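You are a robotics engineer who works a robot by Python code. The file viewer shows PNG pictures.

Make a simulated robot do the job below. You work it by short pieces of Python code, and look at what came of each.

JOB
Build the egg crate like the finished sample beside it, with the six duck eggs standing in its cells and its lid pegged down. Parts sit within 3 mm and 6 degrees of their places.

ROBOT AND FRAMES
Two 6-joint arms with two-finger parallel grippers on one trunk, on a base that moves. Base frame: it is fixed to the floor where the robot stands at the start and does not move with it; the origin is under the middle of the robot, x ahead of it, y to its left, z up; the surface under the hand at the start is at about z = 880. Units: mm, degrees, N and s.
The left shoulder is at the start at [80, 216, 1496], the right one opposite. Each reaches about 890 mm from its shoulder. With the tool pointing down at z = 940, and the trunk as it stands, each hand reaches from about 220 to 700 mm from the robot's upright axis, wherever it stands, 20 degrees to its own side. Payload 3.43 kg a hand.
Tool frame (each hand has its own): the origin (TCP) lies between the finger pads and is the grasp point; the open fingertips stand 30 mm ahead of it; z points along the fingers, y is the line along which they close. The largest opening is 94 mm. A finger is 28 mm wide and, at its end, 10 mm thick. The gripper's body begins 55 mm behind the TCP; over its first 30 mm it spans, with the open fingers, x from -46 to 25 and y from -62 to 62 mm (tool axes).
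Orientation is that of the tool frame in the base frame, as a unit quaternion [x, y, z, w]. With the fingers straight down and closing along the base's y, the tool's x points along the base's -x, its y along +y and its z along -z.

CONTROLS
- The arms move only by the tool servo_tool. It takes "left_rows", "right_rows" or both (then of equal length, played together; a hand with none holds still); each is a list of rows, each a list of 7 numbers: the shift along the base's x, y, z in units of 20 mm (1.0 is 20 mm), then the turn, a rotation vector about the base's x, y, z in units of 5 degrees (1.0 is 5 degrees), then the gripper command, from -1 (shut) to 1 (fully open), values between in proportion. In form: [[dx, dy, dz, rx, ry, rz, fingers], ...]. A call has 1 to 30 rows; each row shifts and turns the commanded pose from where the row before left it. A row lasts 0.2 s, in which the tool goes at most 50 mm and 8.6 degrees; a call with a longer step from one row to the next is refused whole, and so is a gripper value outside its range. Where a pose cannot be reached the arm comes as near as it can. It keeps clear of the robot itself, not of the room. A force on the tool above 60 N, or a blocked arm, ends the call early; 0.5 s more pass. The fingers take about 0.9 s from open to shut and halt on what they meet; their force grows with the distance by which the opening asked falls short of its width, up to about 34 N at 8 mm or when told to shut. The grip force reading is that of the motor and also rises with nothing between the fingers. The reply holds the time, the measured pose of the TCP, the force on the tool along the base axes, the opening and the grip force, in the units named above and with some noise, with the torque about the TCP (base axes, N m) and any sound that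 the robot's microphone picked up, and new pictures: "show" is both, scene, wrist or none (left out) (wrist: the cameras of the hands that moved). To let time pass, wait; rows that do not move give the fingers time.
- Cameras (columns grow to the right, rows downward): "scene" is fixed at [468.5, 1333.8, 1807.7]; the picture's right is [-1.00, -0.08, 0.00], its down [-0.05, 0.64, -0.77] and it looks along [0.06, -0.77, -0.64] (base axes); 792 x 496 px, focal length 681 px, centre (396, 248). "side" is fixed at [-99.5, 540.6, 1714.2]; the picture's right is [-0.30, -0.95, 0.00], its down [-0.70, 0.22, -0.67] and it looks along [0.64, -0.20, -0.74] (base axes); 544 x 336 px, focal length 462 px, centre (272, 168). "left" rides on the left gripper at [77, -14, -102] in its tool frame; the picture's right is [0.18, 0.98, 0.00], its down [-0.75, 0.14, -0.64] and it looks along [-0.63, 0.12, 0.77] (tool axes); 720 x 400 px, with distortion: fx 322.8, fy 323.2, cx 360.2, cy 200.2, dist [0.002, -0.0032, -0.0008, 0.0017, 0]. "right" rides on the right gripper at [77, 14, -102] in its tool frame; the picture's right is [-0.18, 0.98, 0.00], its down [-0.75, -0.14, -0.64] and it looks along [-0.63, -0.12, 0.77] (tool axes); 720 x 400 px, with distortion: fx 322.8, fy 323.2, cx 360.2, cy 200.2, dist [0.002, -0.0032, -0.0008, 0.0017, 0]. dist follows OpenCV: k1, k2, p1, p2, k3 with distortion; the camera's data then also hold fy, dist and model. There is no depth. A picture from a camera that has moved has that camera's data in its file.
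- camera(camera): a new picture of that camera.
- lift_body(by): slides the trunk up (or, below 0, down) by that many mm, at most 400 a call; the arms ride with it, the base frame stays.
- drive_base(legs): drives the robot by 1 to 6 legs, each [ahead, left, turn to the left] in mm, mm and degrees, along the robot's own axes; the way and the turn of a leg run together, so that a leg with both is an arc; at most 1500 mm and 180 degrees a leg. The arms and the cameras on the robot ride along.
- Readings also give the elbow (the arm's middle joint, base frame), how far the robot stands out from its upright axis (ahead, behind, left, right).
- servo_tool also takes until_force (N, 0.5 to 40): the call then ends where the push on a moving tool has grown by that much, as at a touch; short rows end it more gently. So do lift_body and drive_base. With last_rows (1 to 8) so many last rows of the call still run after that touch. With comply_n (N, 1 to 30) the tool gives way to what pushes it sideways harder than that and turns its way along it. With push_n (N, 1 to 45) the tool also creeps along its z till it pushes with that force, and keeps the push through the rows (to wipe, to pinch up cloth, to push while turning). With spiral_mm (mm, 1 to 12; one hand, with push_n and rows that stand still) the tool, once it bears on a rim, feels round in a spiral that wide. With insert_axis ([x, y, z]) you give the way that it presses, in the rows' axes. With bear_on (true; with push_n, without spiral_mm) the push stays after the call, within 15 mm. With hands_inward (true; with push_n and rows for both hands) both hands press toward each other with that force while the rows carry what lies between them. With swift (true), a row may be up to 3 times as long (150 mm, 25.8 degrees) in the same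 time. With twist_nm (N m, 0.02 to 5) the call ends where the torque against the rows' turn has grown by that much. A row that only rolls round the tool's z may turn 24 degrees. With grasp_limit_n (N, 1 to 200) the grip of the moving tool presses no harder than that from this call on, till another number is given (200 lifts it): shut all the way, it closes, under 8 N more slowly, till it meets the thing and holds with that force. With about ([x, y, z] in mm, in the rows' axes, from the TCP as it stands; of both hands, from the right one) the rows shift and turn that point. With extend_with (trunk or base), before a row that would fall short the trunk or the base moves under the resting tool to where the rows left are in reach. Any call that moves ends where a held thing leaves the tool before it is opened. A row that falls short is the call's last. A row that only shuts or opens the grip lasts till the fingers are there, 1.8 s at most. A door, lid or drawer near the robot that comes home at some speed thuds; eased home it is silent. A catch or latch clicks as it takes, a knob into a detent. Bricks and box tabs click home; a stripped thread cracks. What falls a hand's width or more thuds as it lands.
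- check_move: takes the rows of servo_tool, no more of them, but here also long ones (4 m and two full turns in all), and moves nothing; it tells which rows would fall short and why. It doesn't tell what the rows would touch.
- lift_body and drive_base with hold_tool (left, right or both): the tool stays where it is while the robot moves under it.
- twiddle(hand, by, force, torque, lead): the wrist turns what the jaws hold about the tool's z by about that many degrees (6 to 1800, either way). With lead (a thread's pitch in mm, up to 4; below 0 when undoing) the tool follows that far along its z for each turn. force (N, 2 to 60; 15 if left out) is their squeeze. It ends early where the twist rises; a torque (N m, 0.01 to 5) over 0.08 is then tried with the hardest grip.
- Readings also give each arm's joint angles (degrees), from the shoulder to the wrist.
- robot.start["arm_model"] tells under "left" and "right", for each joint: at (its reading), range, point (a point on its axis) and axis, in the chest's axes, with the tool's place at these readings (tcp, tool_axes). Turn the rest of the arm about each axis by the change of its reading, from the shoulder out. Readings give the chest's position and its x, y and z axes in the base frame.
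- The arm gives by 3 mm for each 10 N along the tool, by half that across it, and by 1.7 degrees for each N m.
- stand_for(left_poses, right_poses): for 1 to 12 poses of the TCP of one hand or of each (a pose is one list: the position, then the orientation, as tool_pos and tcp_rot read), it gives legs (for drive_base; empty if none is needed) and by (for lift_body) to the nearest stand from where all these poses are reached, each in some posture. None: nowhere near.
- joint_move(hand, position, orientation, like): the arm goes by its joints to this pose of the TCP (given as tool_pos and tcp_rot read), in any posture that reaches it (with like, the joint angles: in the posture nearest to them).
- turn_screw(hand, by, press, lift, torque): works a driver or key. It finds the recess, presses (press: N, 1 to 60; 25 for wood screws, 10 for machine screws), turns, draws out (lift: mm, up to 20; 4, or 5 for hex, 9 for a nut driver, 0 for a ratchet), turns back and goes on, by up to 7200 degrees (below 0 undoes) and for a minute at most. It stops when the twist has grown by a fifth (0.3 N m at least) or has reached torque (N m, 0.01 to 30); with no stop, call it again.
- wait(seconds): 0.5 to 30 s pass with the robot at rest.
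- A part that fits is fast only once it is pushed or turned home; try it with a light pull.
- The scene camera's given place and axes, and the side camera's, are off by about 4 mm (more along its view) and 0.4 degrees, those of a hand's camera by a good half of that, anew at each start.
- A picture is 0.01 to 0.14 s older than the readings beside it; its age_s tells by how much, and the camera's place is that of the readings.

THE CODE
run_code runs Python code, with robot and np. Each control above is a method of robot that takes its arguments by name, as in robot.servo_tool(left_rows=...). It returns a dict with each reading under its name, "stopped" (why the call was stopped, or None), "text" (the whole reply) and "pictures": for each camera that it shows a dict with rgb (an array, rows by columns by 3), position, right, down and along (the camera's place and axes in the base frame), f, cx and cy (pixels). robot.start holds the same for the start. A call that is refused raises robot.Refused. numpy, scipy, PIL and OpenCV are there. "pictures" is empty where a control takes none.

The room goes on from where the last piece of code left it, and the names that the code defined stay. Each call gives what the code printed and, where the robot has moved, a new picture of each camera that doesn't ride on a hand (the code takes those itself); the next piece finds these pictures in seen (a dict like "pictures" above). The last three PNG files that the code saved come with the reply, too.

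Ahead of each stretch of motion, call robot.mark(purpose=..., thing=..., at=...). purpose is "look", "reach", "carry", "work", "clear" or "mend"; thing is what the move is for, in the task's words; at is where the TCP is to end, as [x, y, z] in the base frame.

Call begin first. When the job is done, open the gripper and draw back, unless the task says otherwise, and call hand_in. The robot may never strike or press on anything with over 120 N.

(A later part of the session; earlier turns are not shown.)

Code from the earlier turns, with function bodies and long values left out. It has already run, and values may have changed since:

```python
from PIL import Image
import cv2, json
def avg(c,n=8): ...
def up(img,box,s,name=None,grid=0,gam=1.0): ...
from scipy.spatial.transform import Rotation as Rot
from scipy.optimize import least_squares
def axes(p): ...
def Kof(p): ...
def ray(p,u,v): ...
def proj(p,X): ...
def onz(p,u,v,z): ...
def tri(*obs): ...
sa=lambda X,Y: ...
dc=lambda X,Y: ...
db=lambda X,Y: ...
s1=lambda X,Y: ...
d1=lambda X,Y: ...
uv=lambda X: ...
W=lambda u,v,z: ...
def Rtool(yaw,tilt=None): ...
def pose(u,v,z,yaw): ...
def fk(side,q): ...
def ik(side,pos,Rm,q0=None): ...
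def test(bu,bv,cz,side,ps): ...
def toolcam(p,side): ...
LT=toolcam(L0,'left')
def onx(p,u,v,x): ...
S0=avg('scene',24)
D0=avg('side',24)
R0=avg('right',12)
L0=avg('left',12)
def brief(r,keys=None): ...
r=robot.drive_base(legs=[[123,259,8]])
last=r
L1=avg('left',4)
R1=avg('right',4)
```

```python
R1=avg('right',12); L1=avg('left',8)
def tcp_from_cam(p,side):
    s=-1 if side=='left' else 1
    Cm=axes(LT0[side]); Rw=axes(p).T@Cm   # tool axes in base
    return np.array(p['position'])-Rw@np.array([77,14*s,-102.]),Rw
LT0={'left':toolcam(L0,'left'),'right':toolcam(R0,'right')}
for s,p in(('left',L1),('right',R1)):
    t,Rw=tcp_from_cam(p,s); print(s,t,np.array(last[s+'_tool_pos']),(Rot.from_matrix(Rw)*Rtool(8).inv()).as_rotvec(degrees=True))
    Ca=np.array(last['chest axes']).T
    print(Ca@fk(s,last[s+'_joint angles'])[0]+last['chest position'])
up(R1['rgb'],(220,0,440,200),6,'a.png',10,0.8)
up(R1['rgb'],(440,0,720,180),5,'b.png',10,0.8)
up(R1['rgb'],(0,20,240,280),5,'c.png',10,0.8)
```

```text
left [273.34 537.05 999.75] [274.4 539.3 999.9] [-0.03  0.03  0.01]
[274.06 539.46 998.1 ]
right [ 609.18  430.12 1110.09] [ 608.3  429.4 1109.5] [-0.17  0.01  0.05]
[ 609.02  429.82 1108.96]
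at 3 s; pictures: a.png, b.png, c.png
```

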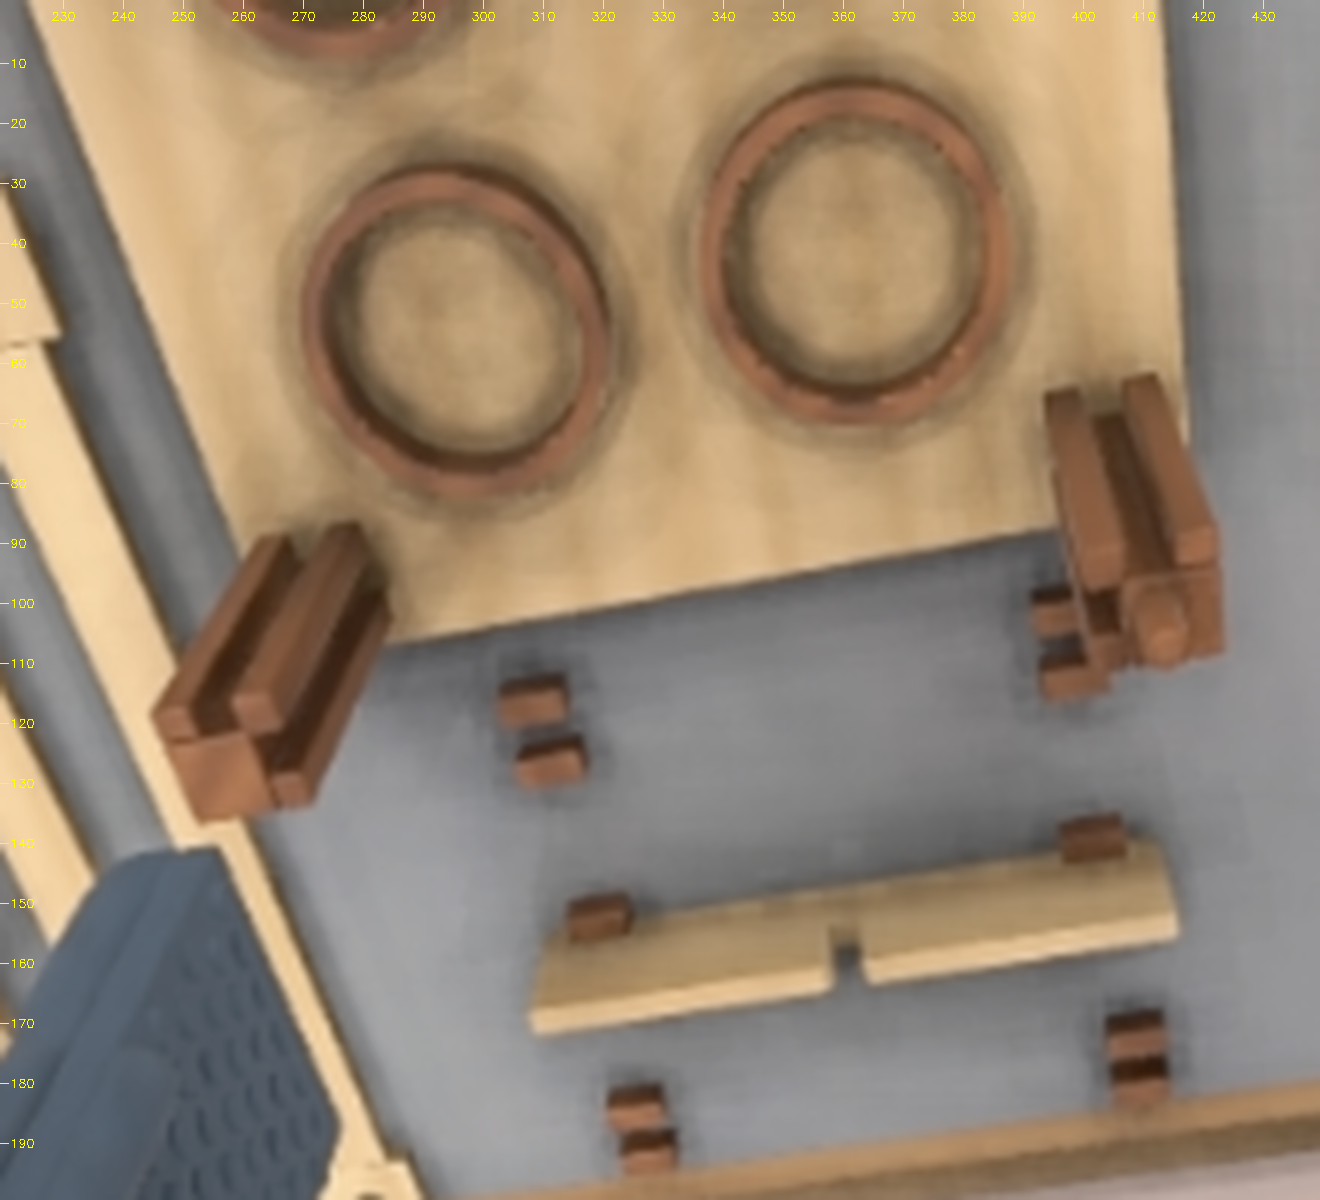

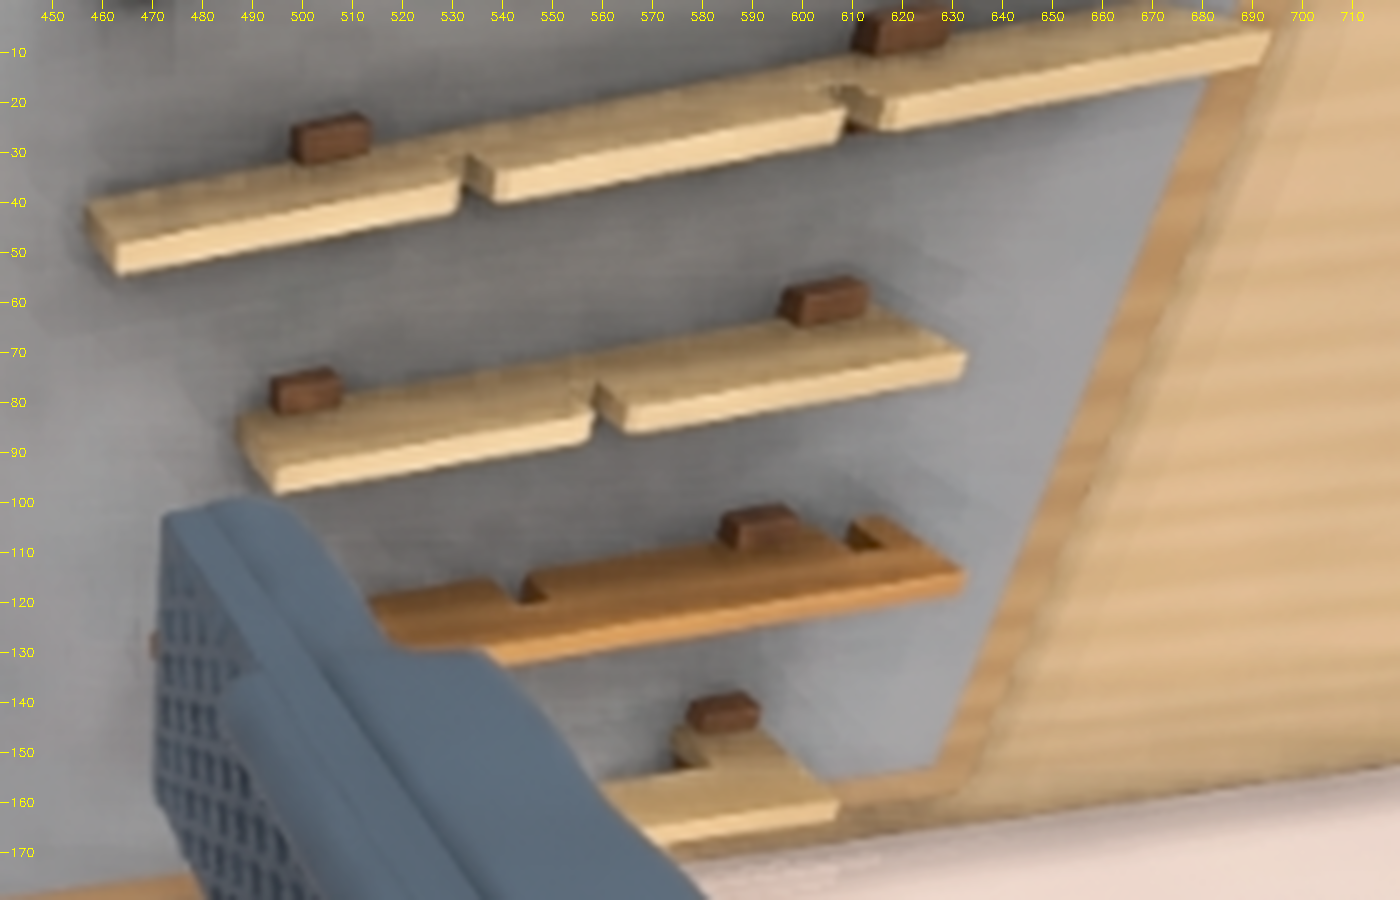

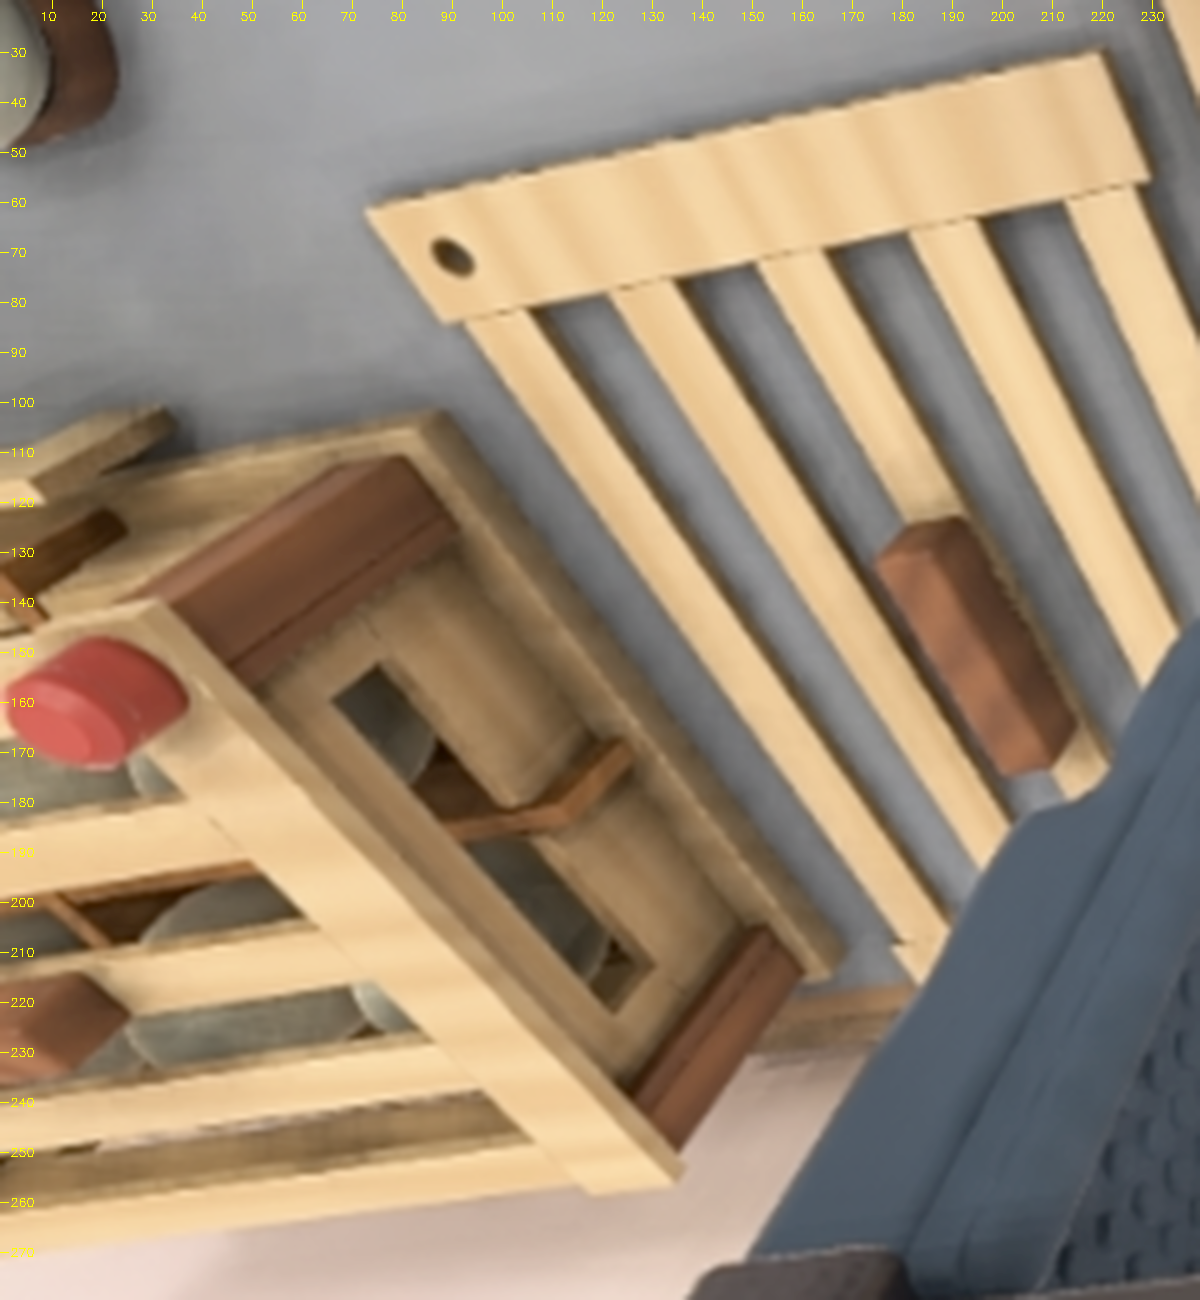

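```python
ra=lambda X,Y:(R1,220+X/6,Y/6)
r0=lambda X,Y:(R0,480+X/3,Y/3)
up(R0['rgb'],(590,90,720,220),9,'a.png',10,0.8)
for n,a,b in [('core outer corner (near,-v side)',ra(170,742),r0(528,472)),('core far -v',ra(198,823),r0(527,503)),('plate corner',None,None),('ring',ra(455,335),r0(583,262)),('p10 -v top',ra(533,1034),r0(459,571))]:
    if a: X,e=tri(a,b); print(n,uv(X),e)
for z in (976,):
  for px in [(170,742),(198,823),(277,808),(250,733),(153,713),(185,705),(193,732),(160,738),(233,700),(272,693),(283,727),(245,733),(270,777),(303,770),(313,803),(280,810)]: print(px,uv(onz(*ra(*px),z)))
  print()
  for px in [(1175,531),(1216,525),(1218,562),(1178,567),(1083,548),(1120,543),(1122,580),(1085,587),(1224,650),(1130,665),(1090,635),(1120,630),(1095,672),(1120,668)]: print(px,uv(onz(*ra(*px),z)))
```

```text
core outer corner (near,-v side) [691.75 239.71 964.33] 0.4591229063000211
core far -v [702.63 240.09 966.82] 0.11397060881331908
ring [660.78 282.3  909.67] 0.451948405009652
p10 -v top [777.05 261.66 919.71] 0.2524074657463892
(170, 742) [686.33 245.4  976.  ]
(198, 823) [698.39 244.34 976.  ]
(277, 808) [698.18 255.84 976.  ]
(250, 733) [687.04 256.37 976.  ]
(153, 713) [682.02 244.86 976.  ]
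(185, 705) [681.72 249.46 976.  ]
(193, 732) [685.53 248.98 976.  ]
(160, 738) [685.55 244.32 976.  ]
(233, 700) [682.2  255.93 976.  ]
(272, 693) [682.2  261.32 976.  ]
(283, 727) [687.02 260.99 976.  ]
(245, 733) [686.92 255.72 976.  ]
(270, 777) [693.6  256.62 976.  ]
(303, 770) [693.43 261.36 976.  ]
(313, 803) [698.35 260.94 976.  ]
(280, 810) [698.54 256.13 976.  ]

(1175, 531) [682.26 378.71 976.  ]
(1216, 525) [682.44 383.71 976.  ]
(1218, 562) [687.15 383.68 976.  ]
(1178, 567) [686.88 378.75 976.  ]
(1083, 548) [682.32 367.36 976.  ]
(1120, 543) [682.53 371.92 976.  ]
(1122, 580) [687.27 371.74 976.  ]
(1085, 587) [687.32 367.1  976.  ]
(1224, 650) [698.87 383.76 976.  ]
(1130, 665) [698.71 371.75 976.  ]
(1090, 635) [693.73 367.09 976.  ]
(1120, 630) [693.76 370.91 976.  ]
(1095, 672) [698.84 367.22 976.  ]
(1120, 668) [698.88 370.44 976.  ]
at 3 s; pictures: a.png
```

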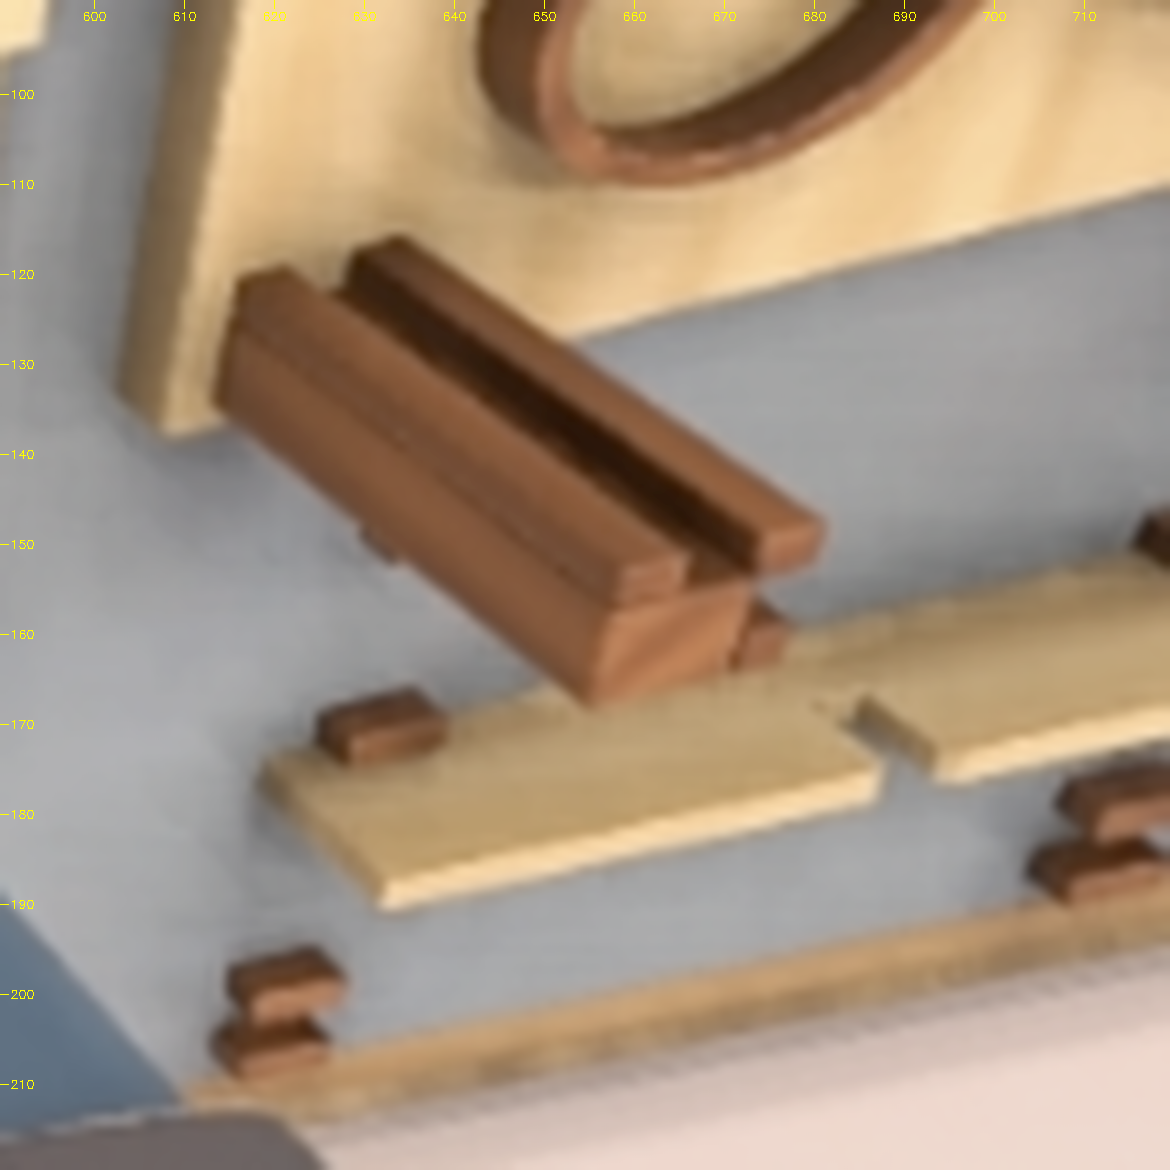

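```python
src=r'''
from scipy.ndimage import map_coordinates, gaussian_filter
from scipy.spatial import cKDTree
def boxsegs(x0,x1,y0,y1,z0,z1,bottom=True):
    c=[(x0,y0),(x1,y0),(x1,y1),(x0,y1)]; s=[]
    for i in range(4):
        a,b=c[i],c[(i+1)%4]
        s.append([(*a,z1),(*b,z1)]); s.append([(*a,z0),(*a,z1)])
        if bottom: s.append([(*a,z0),(*b,z0)])
    return s
def circ(cx,cy,z,r,n=24):
    a=np.arange(n)*2*np.pi/n; d=np.stack([np.cos(a),np.sin(a),0*a],1); t=np.stack([-np.sin(a),np.cos(a),0*a],1)
    c=np.array([cx,cy,z])+r*d; h=r*np.pi/n*0.25
    return list(np.stack([c-h*t,c+h*t],1))
def g_crate(p):
    La,Lb,tb=p['La']/2,p['Lb']/2,p['tb']; A,B,H,c,g,d=p['A'],p['B'],p['H'],p['core'],p['g'],p['gd']
    s=boxsegs(-La,La,-Lb,Lb,-tb,0,False); occ=[(-La,La,-Lb,Lb,-tb,0)]
    for sa in(-1,1):
        for sb in(-1,1):
            out=[(A+c,B+c),(A-d,B+c),(A-d,B+g),(A,B+g),(A,B),(A-d,B),(A-d,B-d),(A,B-d),(A,B),(A+g,B),(A+g,B-d),(A+c,B-d)]
            out=[(sa*x,sb*y) for x,y in out]
            for i in range(12):
                s.append([(*out[i],H),(*out[(i+1)%12],H)])
                if i not in(3,4,8,9): s.append([(*out[i],0),(*out[i],H)])
            for x0,x1,y0,y1 in[(A,A+c,B,B+c),(A-d,A+.5,B+g,B+c),(A-d,A,B-d,B),(A+g,A+c,B-d,B+.5)]:
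                occ.append((*sorted((sa*x0,sa*x1)),*sorted((sb*y0,sb*y1)),-1,H))
            if sa==sb: occ.append((sa*(A+c/2)-4,sa*(A+c/2)+4,sb*(B+c/2)-4,sb*(B+c/2)+4,H-1,H+15))
    for i in(-1,0,1):
        for j in(-.5,.5):
            s+=circ(i*p['P'],j*p['P'],p['rh'],p['ro'])+circ(i*p['P'],j*p['P'],p['rh'],p['ri'])
    return np.array(s,float),occ
def prof(kind,p):
    h,nw,nd=p['h'],p['nw']/2,p['nd']
    top=[];bot=[]
    if kind=='LL': L=p['Ll']; top=[-p['Pn']/2,p['Pn']/2]
    if kind=='LS': L=p['Ls']; top=[0]
    if kind=='DL': L=p['Dl']; top=[-p['Pn']/2,p['Pn']/2]; bot=[-p['Dln'],p['Dln']]
    if kind=='DS': L=p['Ds']; bot=[-p['Dsn'],0,p['Dsn']]
    if kind in('RL','RS'):
        L=p['Ll'] if kind=='RL' else p['Ls']; h=p['hr']; nd=p['rgap']; nw=L/2-p['leg']; bot=[0]
    o=[(-L/2,0)]
    for x in bot: o+=[(x-nw,0),(x-nw,nd),(x+nw,nd),(x+nw,0)]
    o+=[(L/2,0),(L/2,h)]
    for x in top[::-1]: o+=[(x+nw,h),(x+nw,h-nd),(x-nw,h-nd),(x-nw,h)]
    o+=[(-L/2,h)]
    cuts=sorted([-L/2,L/2]+[x+e*nw for x in top+bot for e in(-1,1)]); occ=[]
    for a,b in zip(cuts[:-1],cuts[1:]):
        m=(a+b)/2; z0=nd if any(abs(m-x)<nw for x in bot) else 0; z1=h-nd if any(abs(m-x)<nw for x in top) else h
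        ex=0.4 if (z0>0 or z1<h) else 0
        occ.append((a-ex,b+ex,-p['t']/2,p['t']/2,z0,z1))
    return o,occ
def g_slat(kind):
    def f(p):
        o,occ=prof(kind,p); t=p['t']/2; s=[]
        for i in range(len(o)):
            a,b=o[i],o[(i+1)%len(o)]
            s+=[[(a[0],-t,a[1]),(b[0],-t,b[1])],[(a[0],t,a[1]),(b[0],t,b[1])],[(a[0],-t,a[1]),(a[0],t,a[1])]]
        return np.array(s,float),occ
    return f
def g_lid(p):
    a,b,t,e=p['lLa']/2,p['lLb']/2,p['lt'],p['le']; s=[];occ=[]
    for sa in(-1,1):
        x0,x1=sorted((sa*a,sa*(a-e))); occ.append((x0,x1,-b,b,0,t))
        s+=[[(sa*a,-b,t),(sa*a,b,t)],[(x0,-b,t),(x1,-b,t)],[(x0,b,t),(x1,b,t)]]
        s+=circ(sa*p['lha'],sa*p['lhb'],t,p['lhr'],12)
    for i in range(-2,3):
        y=i*p['lp']; w=p['lw']/2; occ.append((-a+e,a-e,y-w,y+w,0,t))
        s+=[[(-a+e,y-w,t),(a-e,y-w,t)],[(-a+e,y+w,t),(a-e,y+w,t)]]
    ha,hb,hh=p['ha']/2,p['hb']/2,p['hh']
    s+=boxsegs(-ha,ha,-hb,hb,t,t+hh,False); occ.append((-ha,ha,-hb,hb,t-1,t+hh))
    return np.array(s,float),occ
GEO={'crate':g_crate,'lid':g_lid,**{k:g_slat(k) for k in('LL','LS','DL','DS','RL','RS')}}
PV={};PM={};PS={}
def par(n,v,s): PV[n]=float(v);PM[n]=float(v);PS[n]=s
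def Tm(R,t): T=np.eye(4);T[:3,:3]=R;T[:3,3]=t;return T
def rv(v): return Rot.from_rotvec(np.radians(v)).as_matrix()
TRAY=Tm(rv([0,0,8.]),[0,0,0]); TRAYI=np.linalg.inv(TRAY)
OBJ={}
def obj(n,kind,u,v,z,yaw,sig=(5,5,0.01,2,0.01,0.01),parent='mat'):
    OBJ[n]=dict(kind=kind,parent=parent)
    for k,x,s in zip(('u','v','z','yaw','rx','ry'),(u,v,z,yaw,0,0),sig): par(n+'.'+k,x,s)
def Tloc(n,p): return Tm(rv([0,0,p[n+'.yaw']])@rv([p[n+'.rx'],p[n+'.ry'],0]),[p[n+'.u'],p[n+'.v'],p[n+'.z']])
def Tobj(n,p,pic=None):   # tray frame
    T=Tloc(n,p); pa=OBJ[n]['parent']
    if pa=='mat':
        T[2,3]+=p['zmat']+(p['tb'] if OBJ[n]['kind']=='crate' else 0); return T
    if pa=='tool': return Ttool(pic,p)@T
    return Tobj(pa,p,pic)@T
PIC={}
def six(pre,p): return Tm(rv([p[pre+k] for k in('rx','ry','rz')]),[p[pre+k] for k in('x','y','z')])
def TC(side): return Tm(axes(LT0[side]).T,LT0[side]['position'])
def Tgiven(q): return TRAYI@Tm(axes(q).T,q['position'])
def Ttool(pic,p):
    e=PIC[pic]; T=e['T0']@e['TCi']; D=six(pic+'.',p)
    return Tm(D[:3,:3]@T[:3,:3],T[:3,3]+D[:3,3])
def Tcam(pic,p):
    e=PIC[pic]
    if e['cam'] in('left','right'): return Ttool(pic,p)@e['TC']@six(e['cam']+'.',p)
    return e['T0']@six(e['cam']+'.',p)
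def addpic(name,cam,q,objs,opening=94,occ=(),sig=(0.5,0.08),masks=()):
    e=dict(cam=cam,q=q,T0=Tgiven(q),objs=list(objs),opening=opening,occ=list(occ),obs=None,masks=list(masks))
    lin=q['rgb'].astype(np.float32); e['im']=[gaussian_filter(lin[...,i],0.6) for i in range(3)]
    if cam in('left','right'):
        e['TC']=TC(cam); e['TCi']=np.linalg.inv(e['TC'])
        for k in'xyz': par(name+'.'+k,0,sig[0]); par(name+'.r'+k,0,sig[1])
    PIC[name]=e
def pj(q,T,X):
    c=(X-T[:3,3])@T[:3,:3]; zz=np.maximum(c[:,2],1e-3); x=c[:,0]/zz;y=c[:,1]/zz
    if 'dist' in q:
        k1,k2,p1,p2,k3=q['dist']; r2=np.minimum(x*x+y*y,4); g=1+k1*r2+k2*r2*r2
        x,y=x*g+2*p1*x*y+p2*(r2+2*x*x), y*g+p1*(r2+2*y*y)+2*p2*x*y
    return np.stack([q['f']*x+q['cx'],q.get('fy',q['f'])*y+q['cy']],1)
def ap(T,X): return X@T[:3,:3].T+T[:3,3]
def hit(o,X,T,boxes,sh=0.15):
    Ti=np.linalg.inv(T); o=ap(Ti,o[None])[0]; D=ap(Ti,X)-o; D[np.abs(D)<1e-9]=1e-9; h=np.zeros(len(X),bool)
    for b in boxes:
        lo=np.array(b[0::2])+sh; hi=np.array(b[1::2])-sh
        t0=(lo-o)/D;t1=(hi-o)/D; tn=np.minimum(t0,t1).max(1); tf=np.maximum(t0,t1).min(1)
        h|=(tn<tf)&(tn<1)&(tf>0)
    return h
def gripboxes(op):
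    w=op/2; b=[(-48,27,-53,53,-130,-53)]
    for s in(-1,1):
        b.append((-16,16,*sorted((s*(w-1),s*(w+12.5))),-55,33.5)); b.append((-18,17,*sorted((s*(w-2.5),s*(w+19))),-55,7))
        b.append((-20,20,*sorted((s*(w-1),s*(w+20))),-70,-38))
    return b
def samples(pic,p,step=3.5):
    e=PIC[pic]; Tc=Tcam(pic,p); q=e['q']; Hh,Ww=q['rgb'].shape[:2]; out=[]; occs=[]
    for n in e['objs']:
        s,occ=GEO[OBJ[n]['kind']](p); occs.append((Tobj(n,p,pic),occ))
    if e['cam'] in('left','right'): occs.append((Ttool(pic,p),gripboxes(e['opening'])))
    for b in e['occ']: occs.append((np.eye(4),[b]) if len(b)==6 else b)
    for oi,n in enumerate(e['objs']):
        s,_=GEO[OBJ[n]['kind']](p); T=Tobj(n,p,pic); a=ap(T,s[:,0]); b=ap(T,s[:,1])
        ln=np.linalg.norm(pj(q,Tc,a)-pj(q,Tc,b),axis=1); ln=np.minimum(ln,600); k=np.maximum(1,(ln/step).astype(int))
        si=np.repeat(np.arange(len(s)),k); tt=np.concatenate([(np.arange(j)+.5)/j for j in k])
        X=a[si]+(b-a)[si]*tt[:,None]; d=(b-a)[si]; d/=np.linalg.norm(d,axis=1)[:,None]+1e-9
        x=pj(q,Tc,X); t2=pj(q,Tc,X+.2*d)-x; t2/=np.linalg.norm(t2,axis=1)[:,None]+1e-9
        ok=(x[:,0]>5)&(x[:,0]<Ww-5)&(x[:,1]>5)&(x[:,1]<Hh-5)&(((X-Tc[:3,3])@Tc[:3,2])>20)
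        for m in e['masks']: ok&=~((x[:,0]>m[0])&(x[:,0]<m[2])&(x[:,1]>m[1])&(x[:,1]<m[3]))
        si,tt,X,x,t2=si[ok],tt[ok],X[ok],x[ok],t2[ok]
        v=np.ones(len(X),bool)
        for To,occ in occs: v&=~hit(Tc[:3,3],X,To,occ)
        out.append((np.full(v.sum(),oi),si[v],tt[v],x[v],t2[v]))
    return [np.concatenate(z) for z in zip(*out)]
def match(pic,p,rad=3.,sep=2.2,thr=5):
    e=PIC[pic]; oi,si,tt,x,t2=samples(pic,p); nr=np.stack([-t2[:,1],t2[:,0]],1)
    lim=np.full((len(x),2),rad); bad=np.zeros(len(x),bool)
    for i,j in cKDTree(x).query_pairs(2*rad+2):
        if (oi[i]==oi[j] and si[i]==si[j]) or abs(t2[i]@t2[j])<0.85: continue
        for a,b in((i,j),(j,i)):
            dd=x[b]-x[a]; dn=dd@nr[a]
            if abs(dd@t2[a])>2.5 or abs(dn)<0.35: continue
            if abs(dn)<sep: bad[a]=True
            if rad<=3: lim[a,int(dn>0)]=min(lim[a,int(dn>0)],abs(dn)/2)
    ds=np.arange(-rad-1,rad+1.01,0.25); G=0
    for im in e['im']:
        pr=0
        for o in(-1,0,1):
            Q=x[:,None,:]+ds[None,:,None]*nr[:,None,:]+o*t2[:,None,:]-0.5
            pr=pr+map_coordinates(im,[Q[...,1],Q[...,0]],order=1,mode='nearest')/3
        G=G+(pr[:,4:]-pr[:,:-4])**2
    G=np.sqrt(G/3); dg=ds[2:-2]
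    pk=np.zeros_like(G,bool); pk[:,1:-1]=(G[:,1:-1]>=G[:,:-2])&(G[:,1:-1]>G[:,2:])
    pk&=(dg[None]>=-lim[:,:1])&(dg[None]<=lim[:,1:])
    sc=np.where(pk,G*np.exp(-0.5*(dg/(rad*0.8))**2),0); k=np.clip(sc.argmax(1),1,G.shape[1]-2); I=np.arange(len(x))
    g0,g1,g2=G[I,k-1],G[I,k],G[I,k+1]; off=dg[k]+0.25*np.clip(0.5*(g0-g2)/np.minimum(g0-2*g1+g2,-1e-6),-1,1)
    ok=(sc[I,k]>0)&(g1>thr)&~bad
    e['obs']=dict(oi=oi[ok],si=si[ok],tt=tt[ok],m=(x+off[:,None]*nr)[ok],nr=nr[ok],w=np.minimum(1,g1[ok]/15))
def resid(pic,p,cache):
    e=PIC[pic];o=e['obs'];Tc=Tcam(pic,p);X=np.zeros((len(o['oi']),3))
    for i,n in enumerate(e['objs']):
        m=o['oi']==i
        if not m.any(): continue
        k=OBJ[n]['kind']
        if k not in cache: cache[k]=GEO[k](p)[0]
        s=cache[k][o['si'][m]]; X[m]=ap(Tobj(n,p,pic),s[:,0]+(s[:,1]-s[:,0])*o['tt'][m][:,None])
    return ((pj(e['q'],Tc,X)-o['m'])*o['nr']).sum(1)
def deps(pic,names):
    e=PIC[pic]; pre={pic,e['cam']}
    for n in e['objs']:
        while n in OBJ: pre.add(n); n=OBJ[n]['parent']
    return [i for i,n in enumerate(names) if '.' not in n or n.rsplit('.',1)[0] in pre]
COV={}
def solve(pics,free,iters=3,sig=1.0,c=0.5):
    names=[n for n in PV if free(n) and PS[n]>0.011]; dp={k:deps(k,names) for k in pics}
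    for it in range(iters):
        Hs=np.diag([1/PS[n]**2 for n in names]); g=np.array([(PV[n]-PM[n])/PS[n]**2 for n in names]); base={}
        caches={}
        for k in pics:
            r=resid(k,PV,base)
            if len(r)==0: continue
            J=np.zeros((len(r),len(dp[k])))
            for jj,j in enumerate(dp[k]):
                n=names[j]; PV[n]+=1e-3; J[:,jj]=(resid(k,PV,base if '.' in n else caches.setdefault(n,{}))-r)/1e-3; PV[n]-=1e-3
            w=PIC[k]['obs']['w']/(1+(r/c)**2)/sig**2
            Hs[np.ix_(dp[k],dp[k])]+=J.T@(J*w[:,None]); g[dp[k]]+=J.T@(r*w)
        C=np.linalg.inv(Hs); dx=-C@g
        for n,d,s in zip(names,dx,np.sqrt(np.diag(C))): PV[n]+=d; COV[n]=s
def fit(pics,free,rads=(5,3,2,1.5),verbose=True):
    for rad in rads:
        for k in pics: match(k,PV,rad)
        solve(pics,free,3,c=max(0.4,rad/3))
    if verbose:
        for k in pics:
            r=resid(k,PV,{}); print(k,len(r),'med|r| %.2f'%np.median(np.abs(r)),end='; ')
        print()
def show(pic,box=None,s=2,name='a.png',gam=0.8):
    e=PIC[pic]; rgb=e['q']['rgb']; box=box or (0,0,rgb.shape[1],rgb.shape[0]); im=up(rgb,box,s,None,0,gam)
    oi,si,tt,x,t2=samples(pic,PV,step=5/s*1.5)
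    for a in x: cv2.circle(im,(int((a[0]-box[0])*s*16-8),int((a[1]-box[1])*s*16-8)),12,(0,255,0),-1,cv2.LINE_AA,4)
    if name: Image.fromarray(im).save(name)
    return im
def pp(*pre):
    for q in pre: print(q or 'dims',' '.join('%s=%.2f(%.2f)'%(n.split('.')[-1],PV[n],COV.get(n,0)) for n in PV if PS[n]>0.011 and ((q=='' and '.' not in n) or n.rsplit('.',1)[0]==q and '.' in n)))
'''
exec(src)
for n,v,s in [('zmat',894,5),('La',210,4),('Lb',150,4),('tb',8,2),('A',89.5,2),('B',59.5,2),('H',65,4),('core',12,.5),('g',7,.5),('gd',5,.5),('P',59.5,1),('rh',8,2),('ro',22.5,2),('ri',18.5,2),
 ('h',26,2),('nw',7,.7),('nd',13,2),('t',6,.5),('Ll',177.5,2),('Ls',118,2),('Dl',206.5,3),('Ds',147,3),('Pn',59.5,1),('Dln',93,3),('Dsn',63,3),('hr',34,2),('rgap',16,3),('leg',19,3),
 ('lLa',210,4),('lLb',150,4),('lt',4,2),('le',24,3),('lha',95.5,2),('lhb',65.5,2),('lhr',4,1),('lp',32,2),('lw',15,2),('ha',56,4),('hb',12,2),('hh',16,3)]: par(n,v,s)
for c,(a,b) in dict(scene=(4,.4),side=(4,.4),left=(2,.25),right=(2,.25)).items():
    for k in'xyz': par(c+'.'+k,0,a); par(c+'.r'+k,0,b)
obj('crate','crate',599,313,0,0)
raw={'p1':('RS',(720.5,684.3),(737.8,567.8)),'p2':('DS',(675.1,692.4),(694.9,547.5)),'p3':('LS',(632.5,672.6),(650.1,556.1)),'p4':('LL',(585.3,696),(609.7,520.1)),'p5':('RL',(540.9,689.8),(565.9,513.8)),'p6':('DL',(494.7,697.5),(523.3,493.1)),'p7':('DS',(468.6,693.9),(488.3,548)),'p8':('RL',(453.1,677.8),(477.3,501.5)),'p9':('LL',(409,670.9),(433,495.3)),'p10':('LS',(708,487.5),(724.9,370.8)),'p11':('RS',(647.3,94.6),(655.6,-24.8))}
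for n,(k,a,b) in raw.items():
    a=uv(np.r_[a,0]);b=uv(np.r_[b,0]);c=(a+b)/2; obj(n,k,c[0]+3,c[1]-4,0,np.degrees(np.arctan2(a[1]-b[1],a[0]-b[0])))
c=(uv(np.array([618.1,172.8,0]))+uv(np.array([784.6,325.8,0])))/2; obj('lid','lid',c[0]+3,c[1]-4,0,0)
ALL=list(OBJ)
SAMPLE=(660,830,-125,85,890,990)
addpic('S0','scene',S0,ALL,occ=[SAMPLE]); addpic('D0','side',D0,ALL,occ=[SAMPLE],masks=[(355,0,544,122)])
addpic('R0','right',R0,ALL,occ=[SAMPLE]); addpic('R1','right',R1,ALL,occ=[SAMPLE])
show('R1',(0,0,720,260),2,'a.png'); show('S0',(250,150,490,450),4,'b.png'); show('D0',(80,90,420,300),4,'c.png')
```

```text
at 3 s; pictures: a.png, b.png, c.png
```

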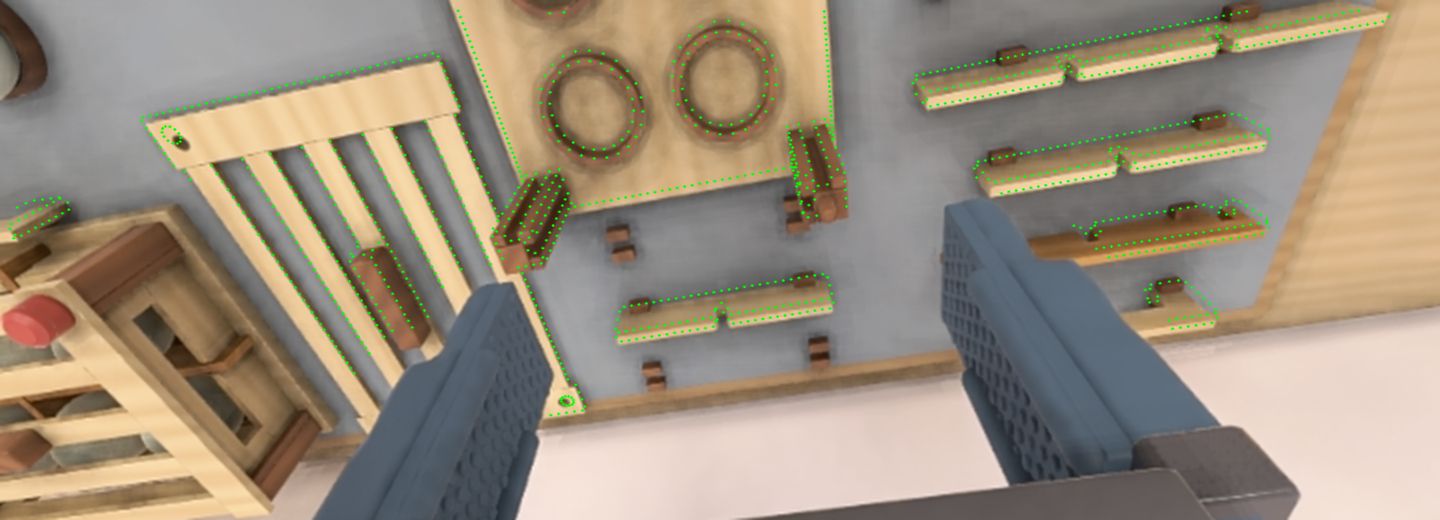

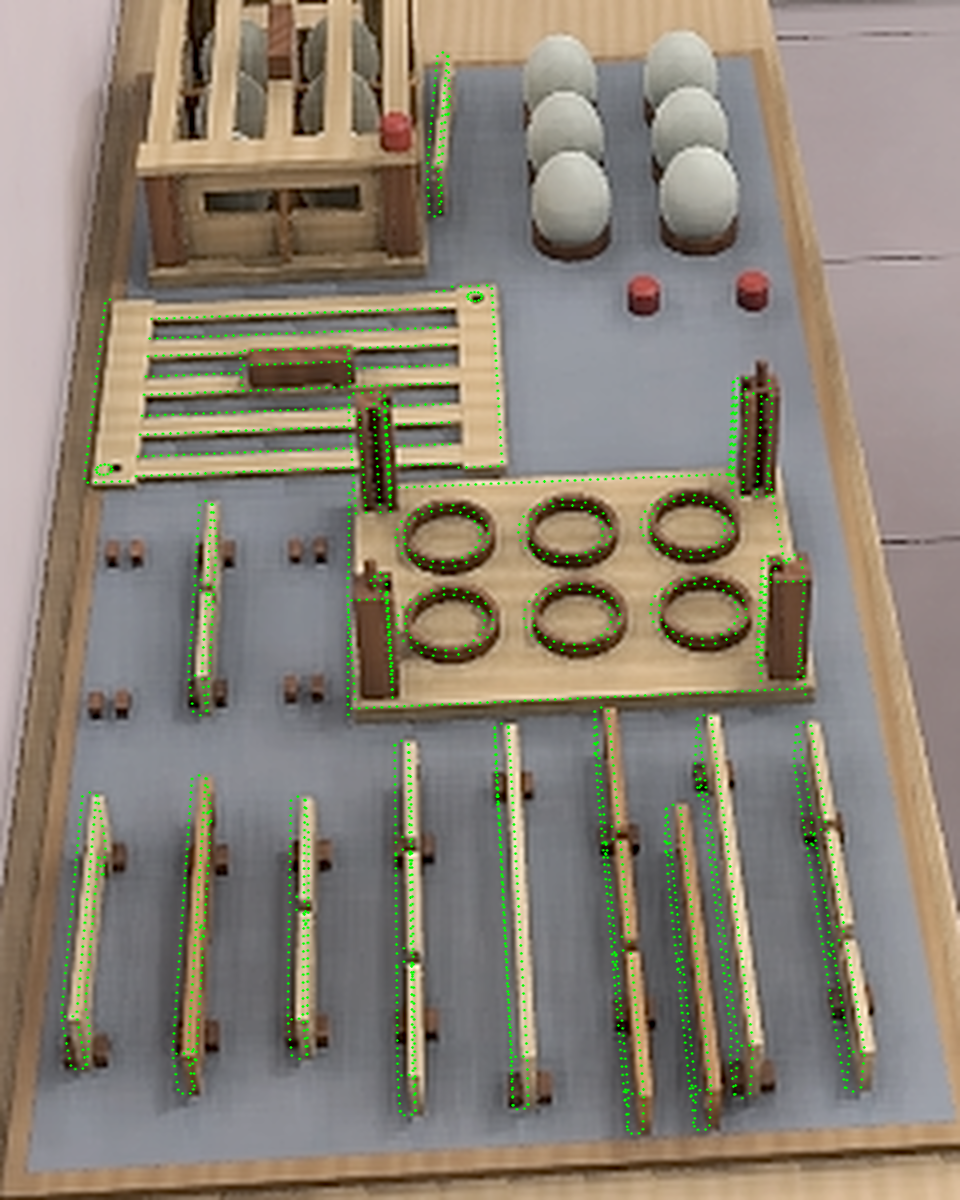

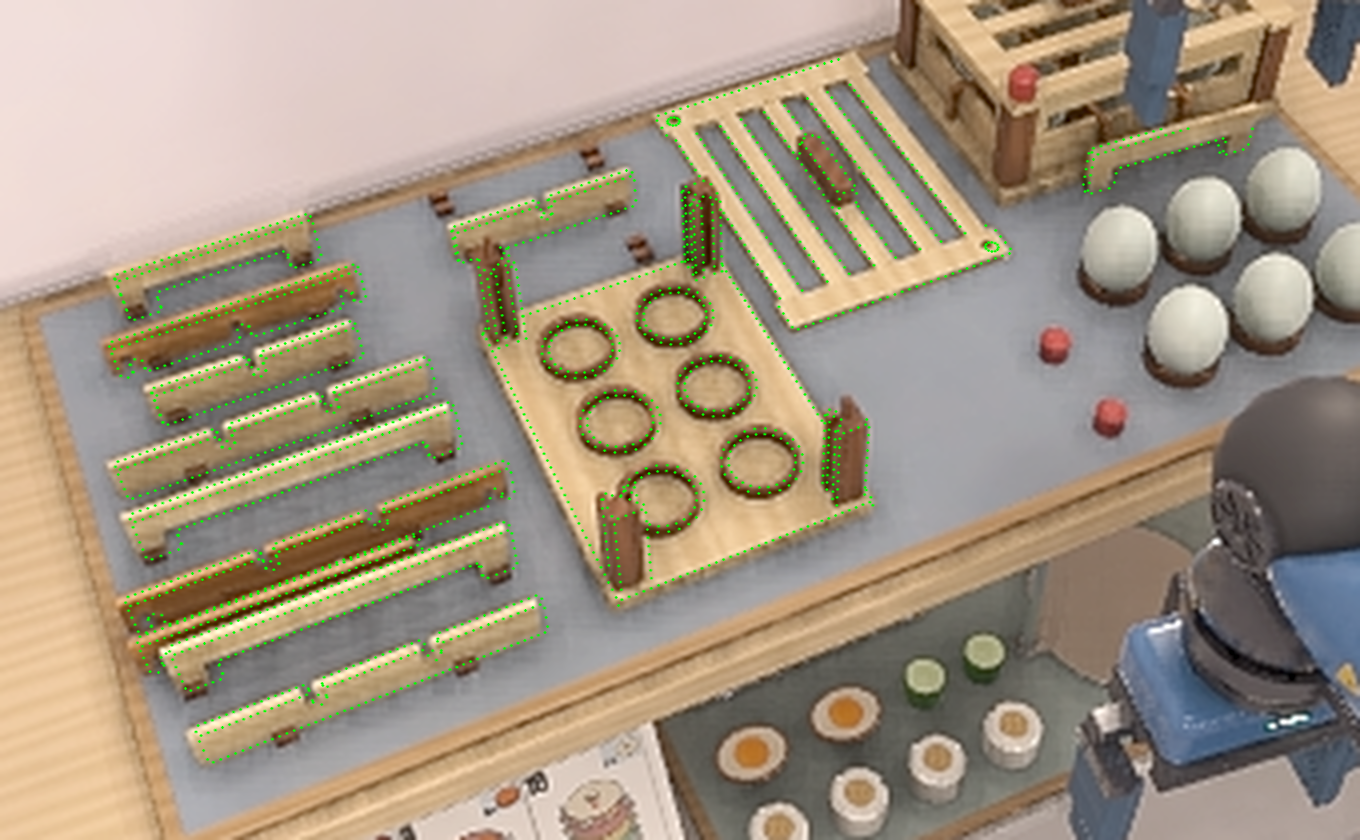

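```python
PTS=[]
def pt(pic,n,expr,u,v): PTS.append((pic,n,compile(expr,'e','eval'),u,v))
def ptfit(free,pts=None,sig=0.5):
    pts=pts or PTS
    names=[n for n in PV if free(n) and PS[n]>0.011]
    def f(x):
        p=dict(PV); p.update(zip(names,x)); r=[]; cc={}
        for pic,n,e,u,v in pts:
            if pic not in cc: cc[pic]=Tcam(pic,p)
            if (pic,n) not in cc: cc[pic,n]=Tobj(n,p,pic)
            X=ap(cc[pic,n],np.array([eval(e,{},p)],float)); r+=list((pj(PIC[pic]['q'],cc[pic],X)[0]-[u,v])/sig)
        return np.r_[r,[(p[n]-PM[n])/PS[n] for n in names]]
    s=least_squares(f,[PV[n] for n in names],max_nfev=8); PV.update(zip(names,s.x)); return s.fun[:2*len(pts)].reshape(-1,2)*sig
def both(n,expr,a,b): pt('S0',n,expr,*a[1:]); pt('D0',n,expr,*b[1:])
for (i,j),a,b in [((1,-.5),sa(337,478),dc(585,586)),((0,-.5),sa(615,465),dc(668,728)),((-1,-.5),sa(888,455),dc(759,878)),((1,.5),sa(343,676),dc(392,650)),((0,.5),sa(629,662),dc(472,795)),((-1,.5),sa(914,648),dc(556,955))]:
    both('crate',f'({i}*P,{j}*P,rh)',a,b)
both('crate','(-La/2,Lb/2,0)',sa(1158,828),dc(470,1165)); both('crate','(La/2,Lb/2,0)',sa(117,875),dc(195,625))
both('lid','(-lha,-lhb,lt)',s1(517,418),dc(1212,447)); both('lid','(lha,lhb,lt)',s1(155,587),dc(587,198))
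LEN={'RS':('Ls','hr'),'RL':('Ll','hr'),'LS':('Ls','h'),'LL':('Ll','h'),'DS':('Ds','h'),'DL':('Dl','h')}
for n,sg,a,b in [('p1',1,s1(117,1140),db(176,230)),('p1',-1,s1(138,916),db(570,103)),('p2',1,s1(230,1177),db(166,362)),('p2',-1,s1(247,898),db(664,207)),('p3',1,s1(345,1141),db(249,456)),('p3',-1,s1(347,920),db(659,320)),('p4',1,s1(455,1198),db(175,610)),('p4',-1,s1(450,862),db(808,395)),('p5',1,s1(569,1177),db(202,714)),('p5',-1,s1(550,845),db(856,488)),('p6',1,s1(686,1215),db(194,886)),('p6',-1,s1(650,829),db(966,608)),('p7',1,s1(754,1212),db(217,968)),('p7',-1,s1(722,925),db(786,760)),('p8',1,s1(796,1167),db(281,984)),('p8',-1,s1(753,836),db(968,731)),('p9',1,s1(908,1171),db(334,1146)),('p9',-1,s1(853,843),db(1032,880)),('p10',1,s1(243,797),dc(136,412)),('p10',-1,s1(253,623),dc(497,298)),('p11',1,(S0,275+848/10,125+665/10),(D0,295+575/10,55+718/10))]:
    L,h=LEN[OBJ[n]['kind']]; both(n,f'({sg}*{L}/2,0,{h})',a,b)
R1a=lambda X,Y:(220+X/6,Y/6); R1b=lambda X,Y:(440+X/5,Y/5); R1c=lambda X,Y:(X/5,20+Y/5); R0a=lambda X,Y:(590+X/9,90+Y/9); R0c=lambda X,Y:(240+X/5,120+Y/5)
for e,x in [('(A+core,-B-core,H)',(198,823)),('(A-gd,-B-core,H)',(153,713)),('(A-gd,-B+gd,H)',(272,693)),('(A+core,-B+gd,H)',(313,803)),('(A-gd,B+core,H)',(1216,525)),('(A+core,B+core,H)',(1224,650)),('(A-gd,B-gd,H)',(1083,548)),('(P,-P/2,rh)',(455,335)),('(P,P/2,rh)',(853,256)),('(A-gd,-B-core,0)',(260,537)),('(A-gd,B+core,0)',(1157,373)),('(A-gd,B-gd,0)',(1045,393))]: pt('R1','crate',e,*R1a(*x))
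for e,x in [('(A+core,-B-core,H)',(590,707)),('(A-gd,-B-core,H)',(622,568)),('(A-gd,-B+gd,H)',(826,520)),('(A-gd,-B-core,0)',(240,277)),('(La/2,-Lb/2,0)',(165,437))]: pt('R0','crate',e,*R0a(*x))
pt('R0','p10','(-Ls/2,-t/2,h)',*R0a(383,910)); pt('R1','p10','(-Ls/2,-t/2,h)',*R1a(533,1034)); pt('R1','p10','(Ls/2,-t/2,h)',*R1a(1180,937)); pt('R0','p10','(-Ls/2,t/2,0)',*R0a(272,760))
for n,e,x in [('p4','(-Ll/2,-t/2,h)',(119,275)),('p4','(Ll/2,-t/2,h)',(1258,62)),('p3','(-Ls/2,-t/2,h)',(277,494)),('p3','(Ls/2,-t/2,h)',(961,378)),('p2','(Ds/2,-t/2,h)',(959,592)),('p1','(Ls/2,-t/2,hr)',(835,819))]: pt('R1',n,e,*R1b(*x))
for e,x in [('(-lha,-lhb,lt)',(453,256)),('(-lLa/2,-lLb/2,lt)',(365,210)),('(-lLa/2,lLb/2,lt)',(1103,52)),('(-lLa/2+le,lLb/2,lt)',(1151,181)),('(-ha/2,-hb/2,lt+hh)',(876,560)),('(ha/2,-hb/2,lt+hh)',(1006,774)),('(ha/2,hb/2,lt+hh)',(1052,768))]: pt('R1','lid',e,*R1c(*x))
pt('R0','lid','(-lha,-lhb,lt)',*R0c(1066,26)); pt('R0','lid','(-lLa/2,lLb/2,lt)',480+351/3,222/3)
pt('R0','p11','(Ls/2,-t/2,hr)',*R0c(718,291)); pt('R0','p11','(-Ls/2,-t/2,hr)',*R0c(210,393)); pt('R0','p11','(Ls/2,t/2,0)',*R0c(707,189)); pt('R0','p11','(-Ls/2,t/2,0)',*R0c(234,285))
res=ptfit(lambda n:True); print(np.abs(res).mean(),[(PTS[i][:2],res[i]) for i in np.argsort(-np.abs(res).max(1))[:5]])
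fit(['S0','D0','R0','R1'],lambda n:True,rads=(2.5,2,1.5,1.5))
pp('','scene','side','right','R0','R1',*ALL)
show('R1',(0,0,720,260),2,'a.png'); show('R0',(260,0,720,260),3,'b.png'); show('D0',(80,90,420,300),4,'c.png')
```

```text
0.17597099126340254 [(('D0', 'crate'), array([-0.54, -1.62])), (('R0', 'crate'), array([-0.81,  0.03])), (('D0', 'crate'), array([-0.78, -0.13])), (('R0', 'p11'), array([-0.74,  0.2 ])), (('R0', 'p11'), array([ 0.72, -0.24]))]
S0 778 med|r| 0.20; D0 595 med|r| 0.10; R0 514 med|r| 0.15; R1 1176 med|r| 0.12; 
dims zmat=892.61(1.83) La=212.95(0.57) Lb=153.22(0.33) tb=10.14(0.40) A=90.35(0.26) B=60.44(0.19) H=64.49(0.32) core=11.95(0.17) g=6.54(0.20) gd=5.29(0.16) P=59.74(0.20) rh=10.35(0.27) ro=22.32(0.13) ri=19.07(0.13) h=26.55(0.28) nw=6.40(0.32) nd=14.01(0.67) t=5.03(0.09) Ll=177.72(0.62) Ls=117.72(0.48) Dl=207.01(1.36) Ds=147.23(0.96) Pn=59.46(0.43) Dln=93.62(1.42) Dsn=63.76(0.62) hr=34.54(0.46) rgap=17.02(0.48) leg=15.90(0.46) lLa=209.21(0.58) lLb=149.46(0.48) lt=4.46(0.40) le=24.00(3.00) lha=93.80(0.42) lhb=63.87(0.38) lhr=3.40(0.25) lp=31.89(0.08) lw=13.87(0.14) ha=55.31(1.13) hb=13.06(0.48) hh=17.79(0.35)
scene x=1.39(2.45) rx=-0.07(0.09) y=-1.21(2.41) ry=-0.20(0.11) z=-2.91(2.45) rz=0.30(0.11)
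side x=-0.05(2.41) rx=-0.06(0.13) y=-0.37(2.55) ry=0.11(0.13) z=4.92(1.97) rz=-0.16(0.10)
right x=-0.50(1.18) rx=0.15(0.11) y=-0.72(1.41) ry=0.05(0.09) z=-1.08(1.47) rz=-0.03(0.10)
R0 x=-0.04(0.45) rx=0.01(0.07) y=0.11(0.46) ry=0.01(0.07) z=-0.09(0.44) rz=-0.00(0.06)
R1 x=-0.03(0.44) rx=-0.00(0.07) y=-0.12(0.45) ry=-0.00(0.07) z=0.11(0.43) rz=0.01(0.06)
crate u=598.93(1.12) v=312.77(1.11) yaw=-0.24(0.12)
p1 u=813.75(1.27) v=514.98(1.27) yaw=89.73(0.43)
p2 u=768.86(1.21) v=515.03(1.24) yaw=89.74(0.28)
p3 u=724.20(1.16) v=515.03(1.18) yaw=89.90(0.20)
p4 u=679.39(1.13) v=515.10(1.14) yaw=89.86(0.13)
p5 u=634.58(1.12) v=515.37(1.28) yaw=89.85(0.22)
p6 u=589.78(1.14) v=515.70(1.18) yaw=89.92(0.27)
p7 u=562.73(1.15) v=544.92(1.29) yaw=89.85(0.42)
p8 u=544.89(1.13) v=515.72(1.26) yaw=89.81(0.32)
p9 u=500.20(1.13) v=515.81(1.15) yaw=89.72(0.29)
p10 u=773.48(1.22) v=320.74(1.22) yaw=89.76(0.25)
p11 u=653.50(1.43) v=-62.21(1.47) yaw=85.65(0.28)
lid u=733.02(1.29) v=144.46(1.27) yaw=-0.13(0.13)
at 3 s; pictures: a.png, b.png, c.png
```

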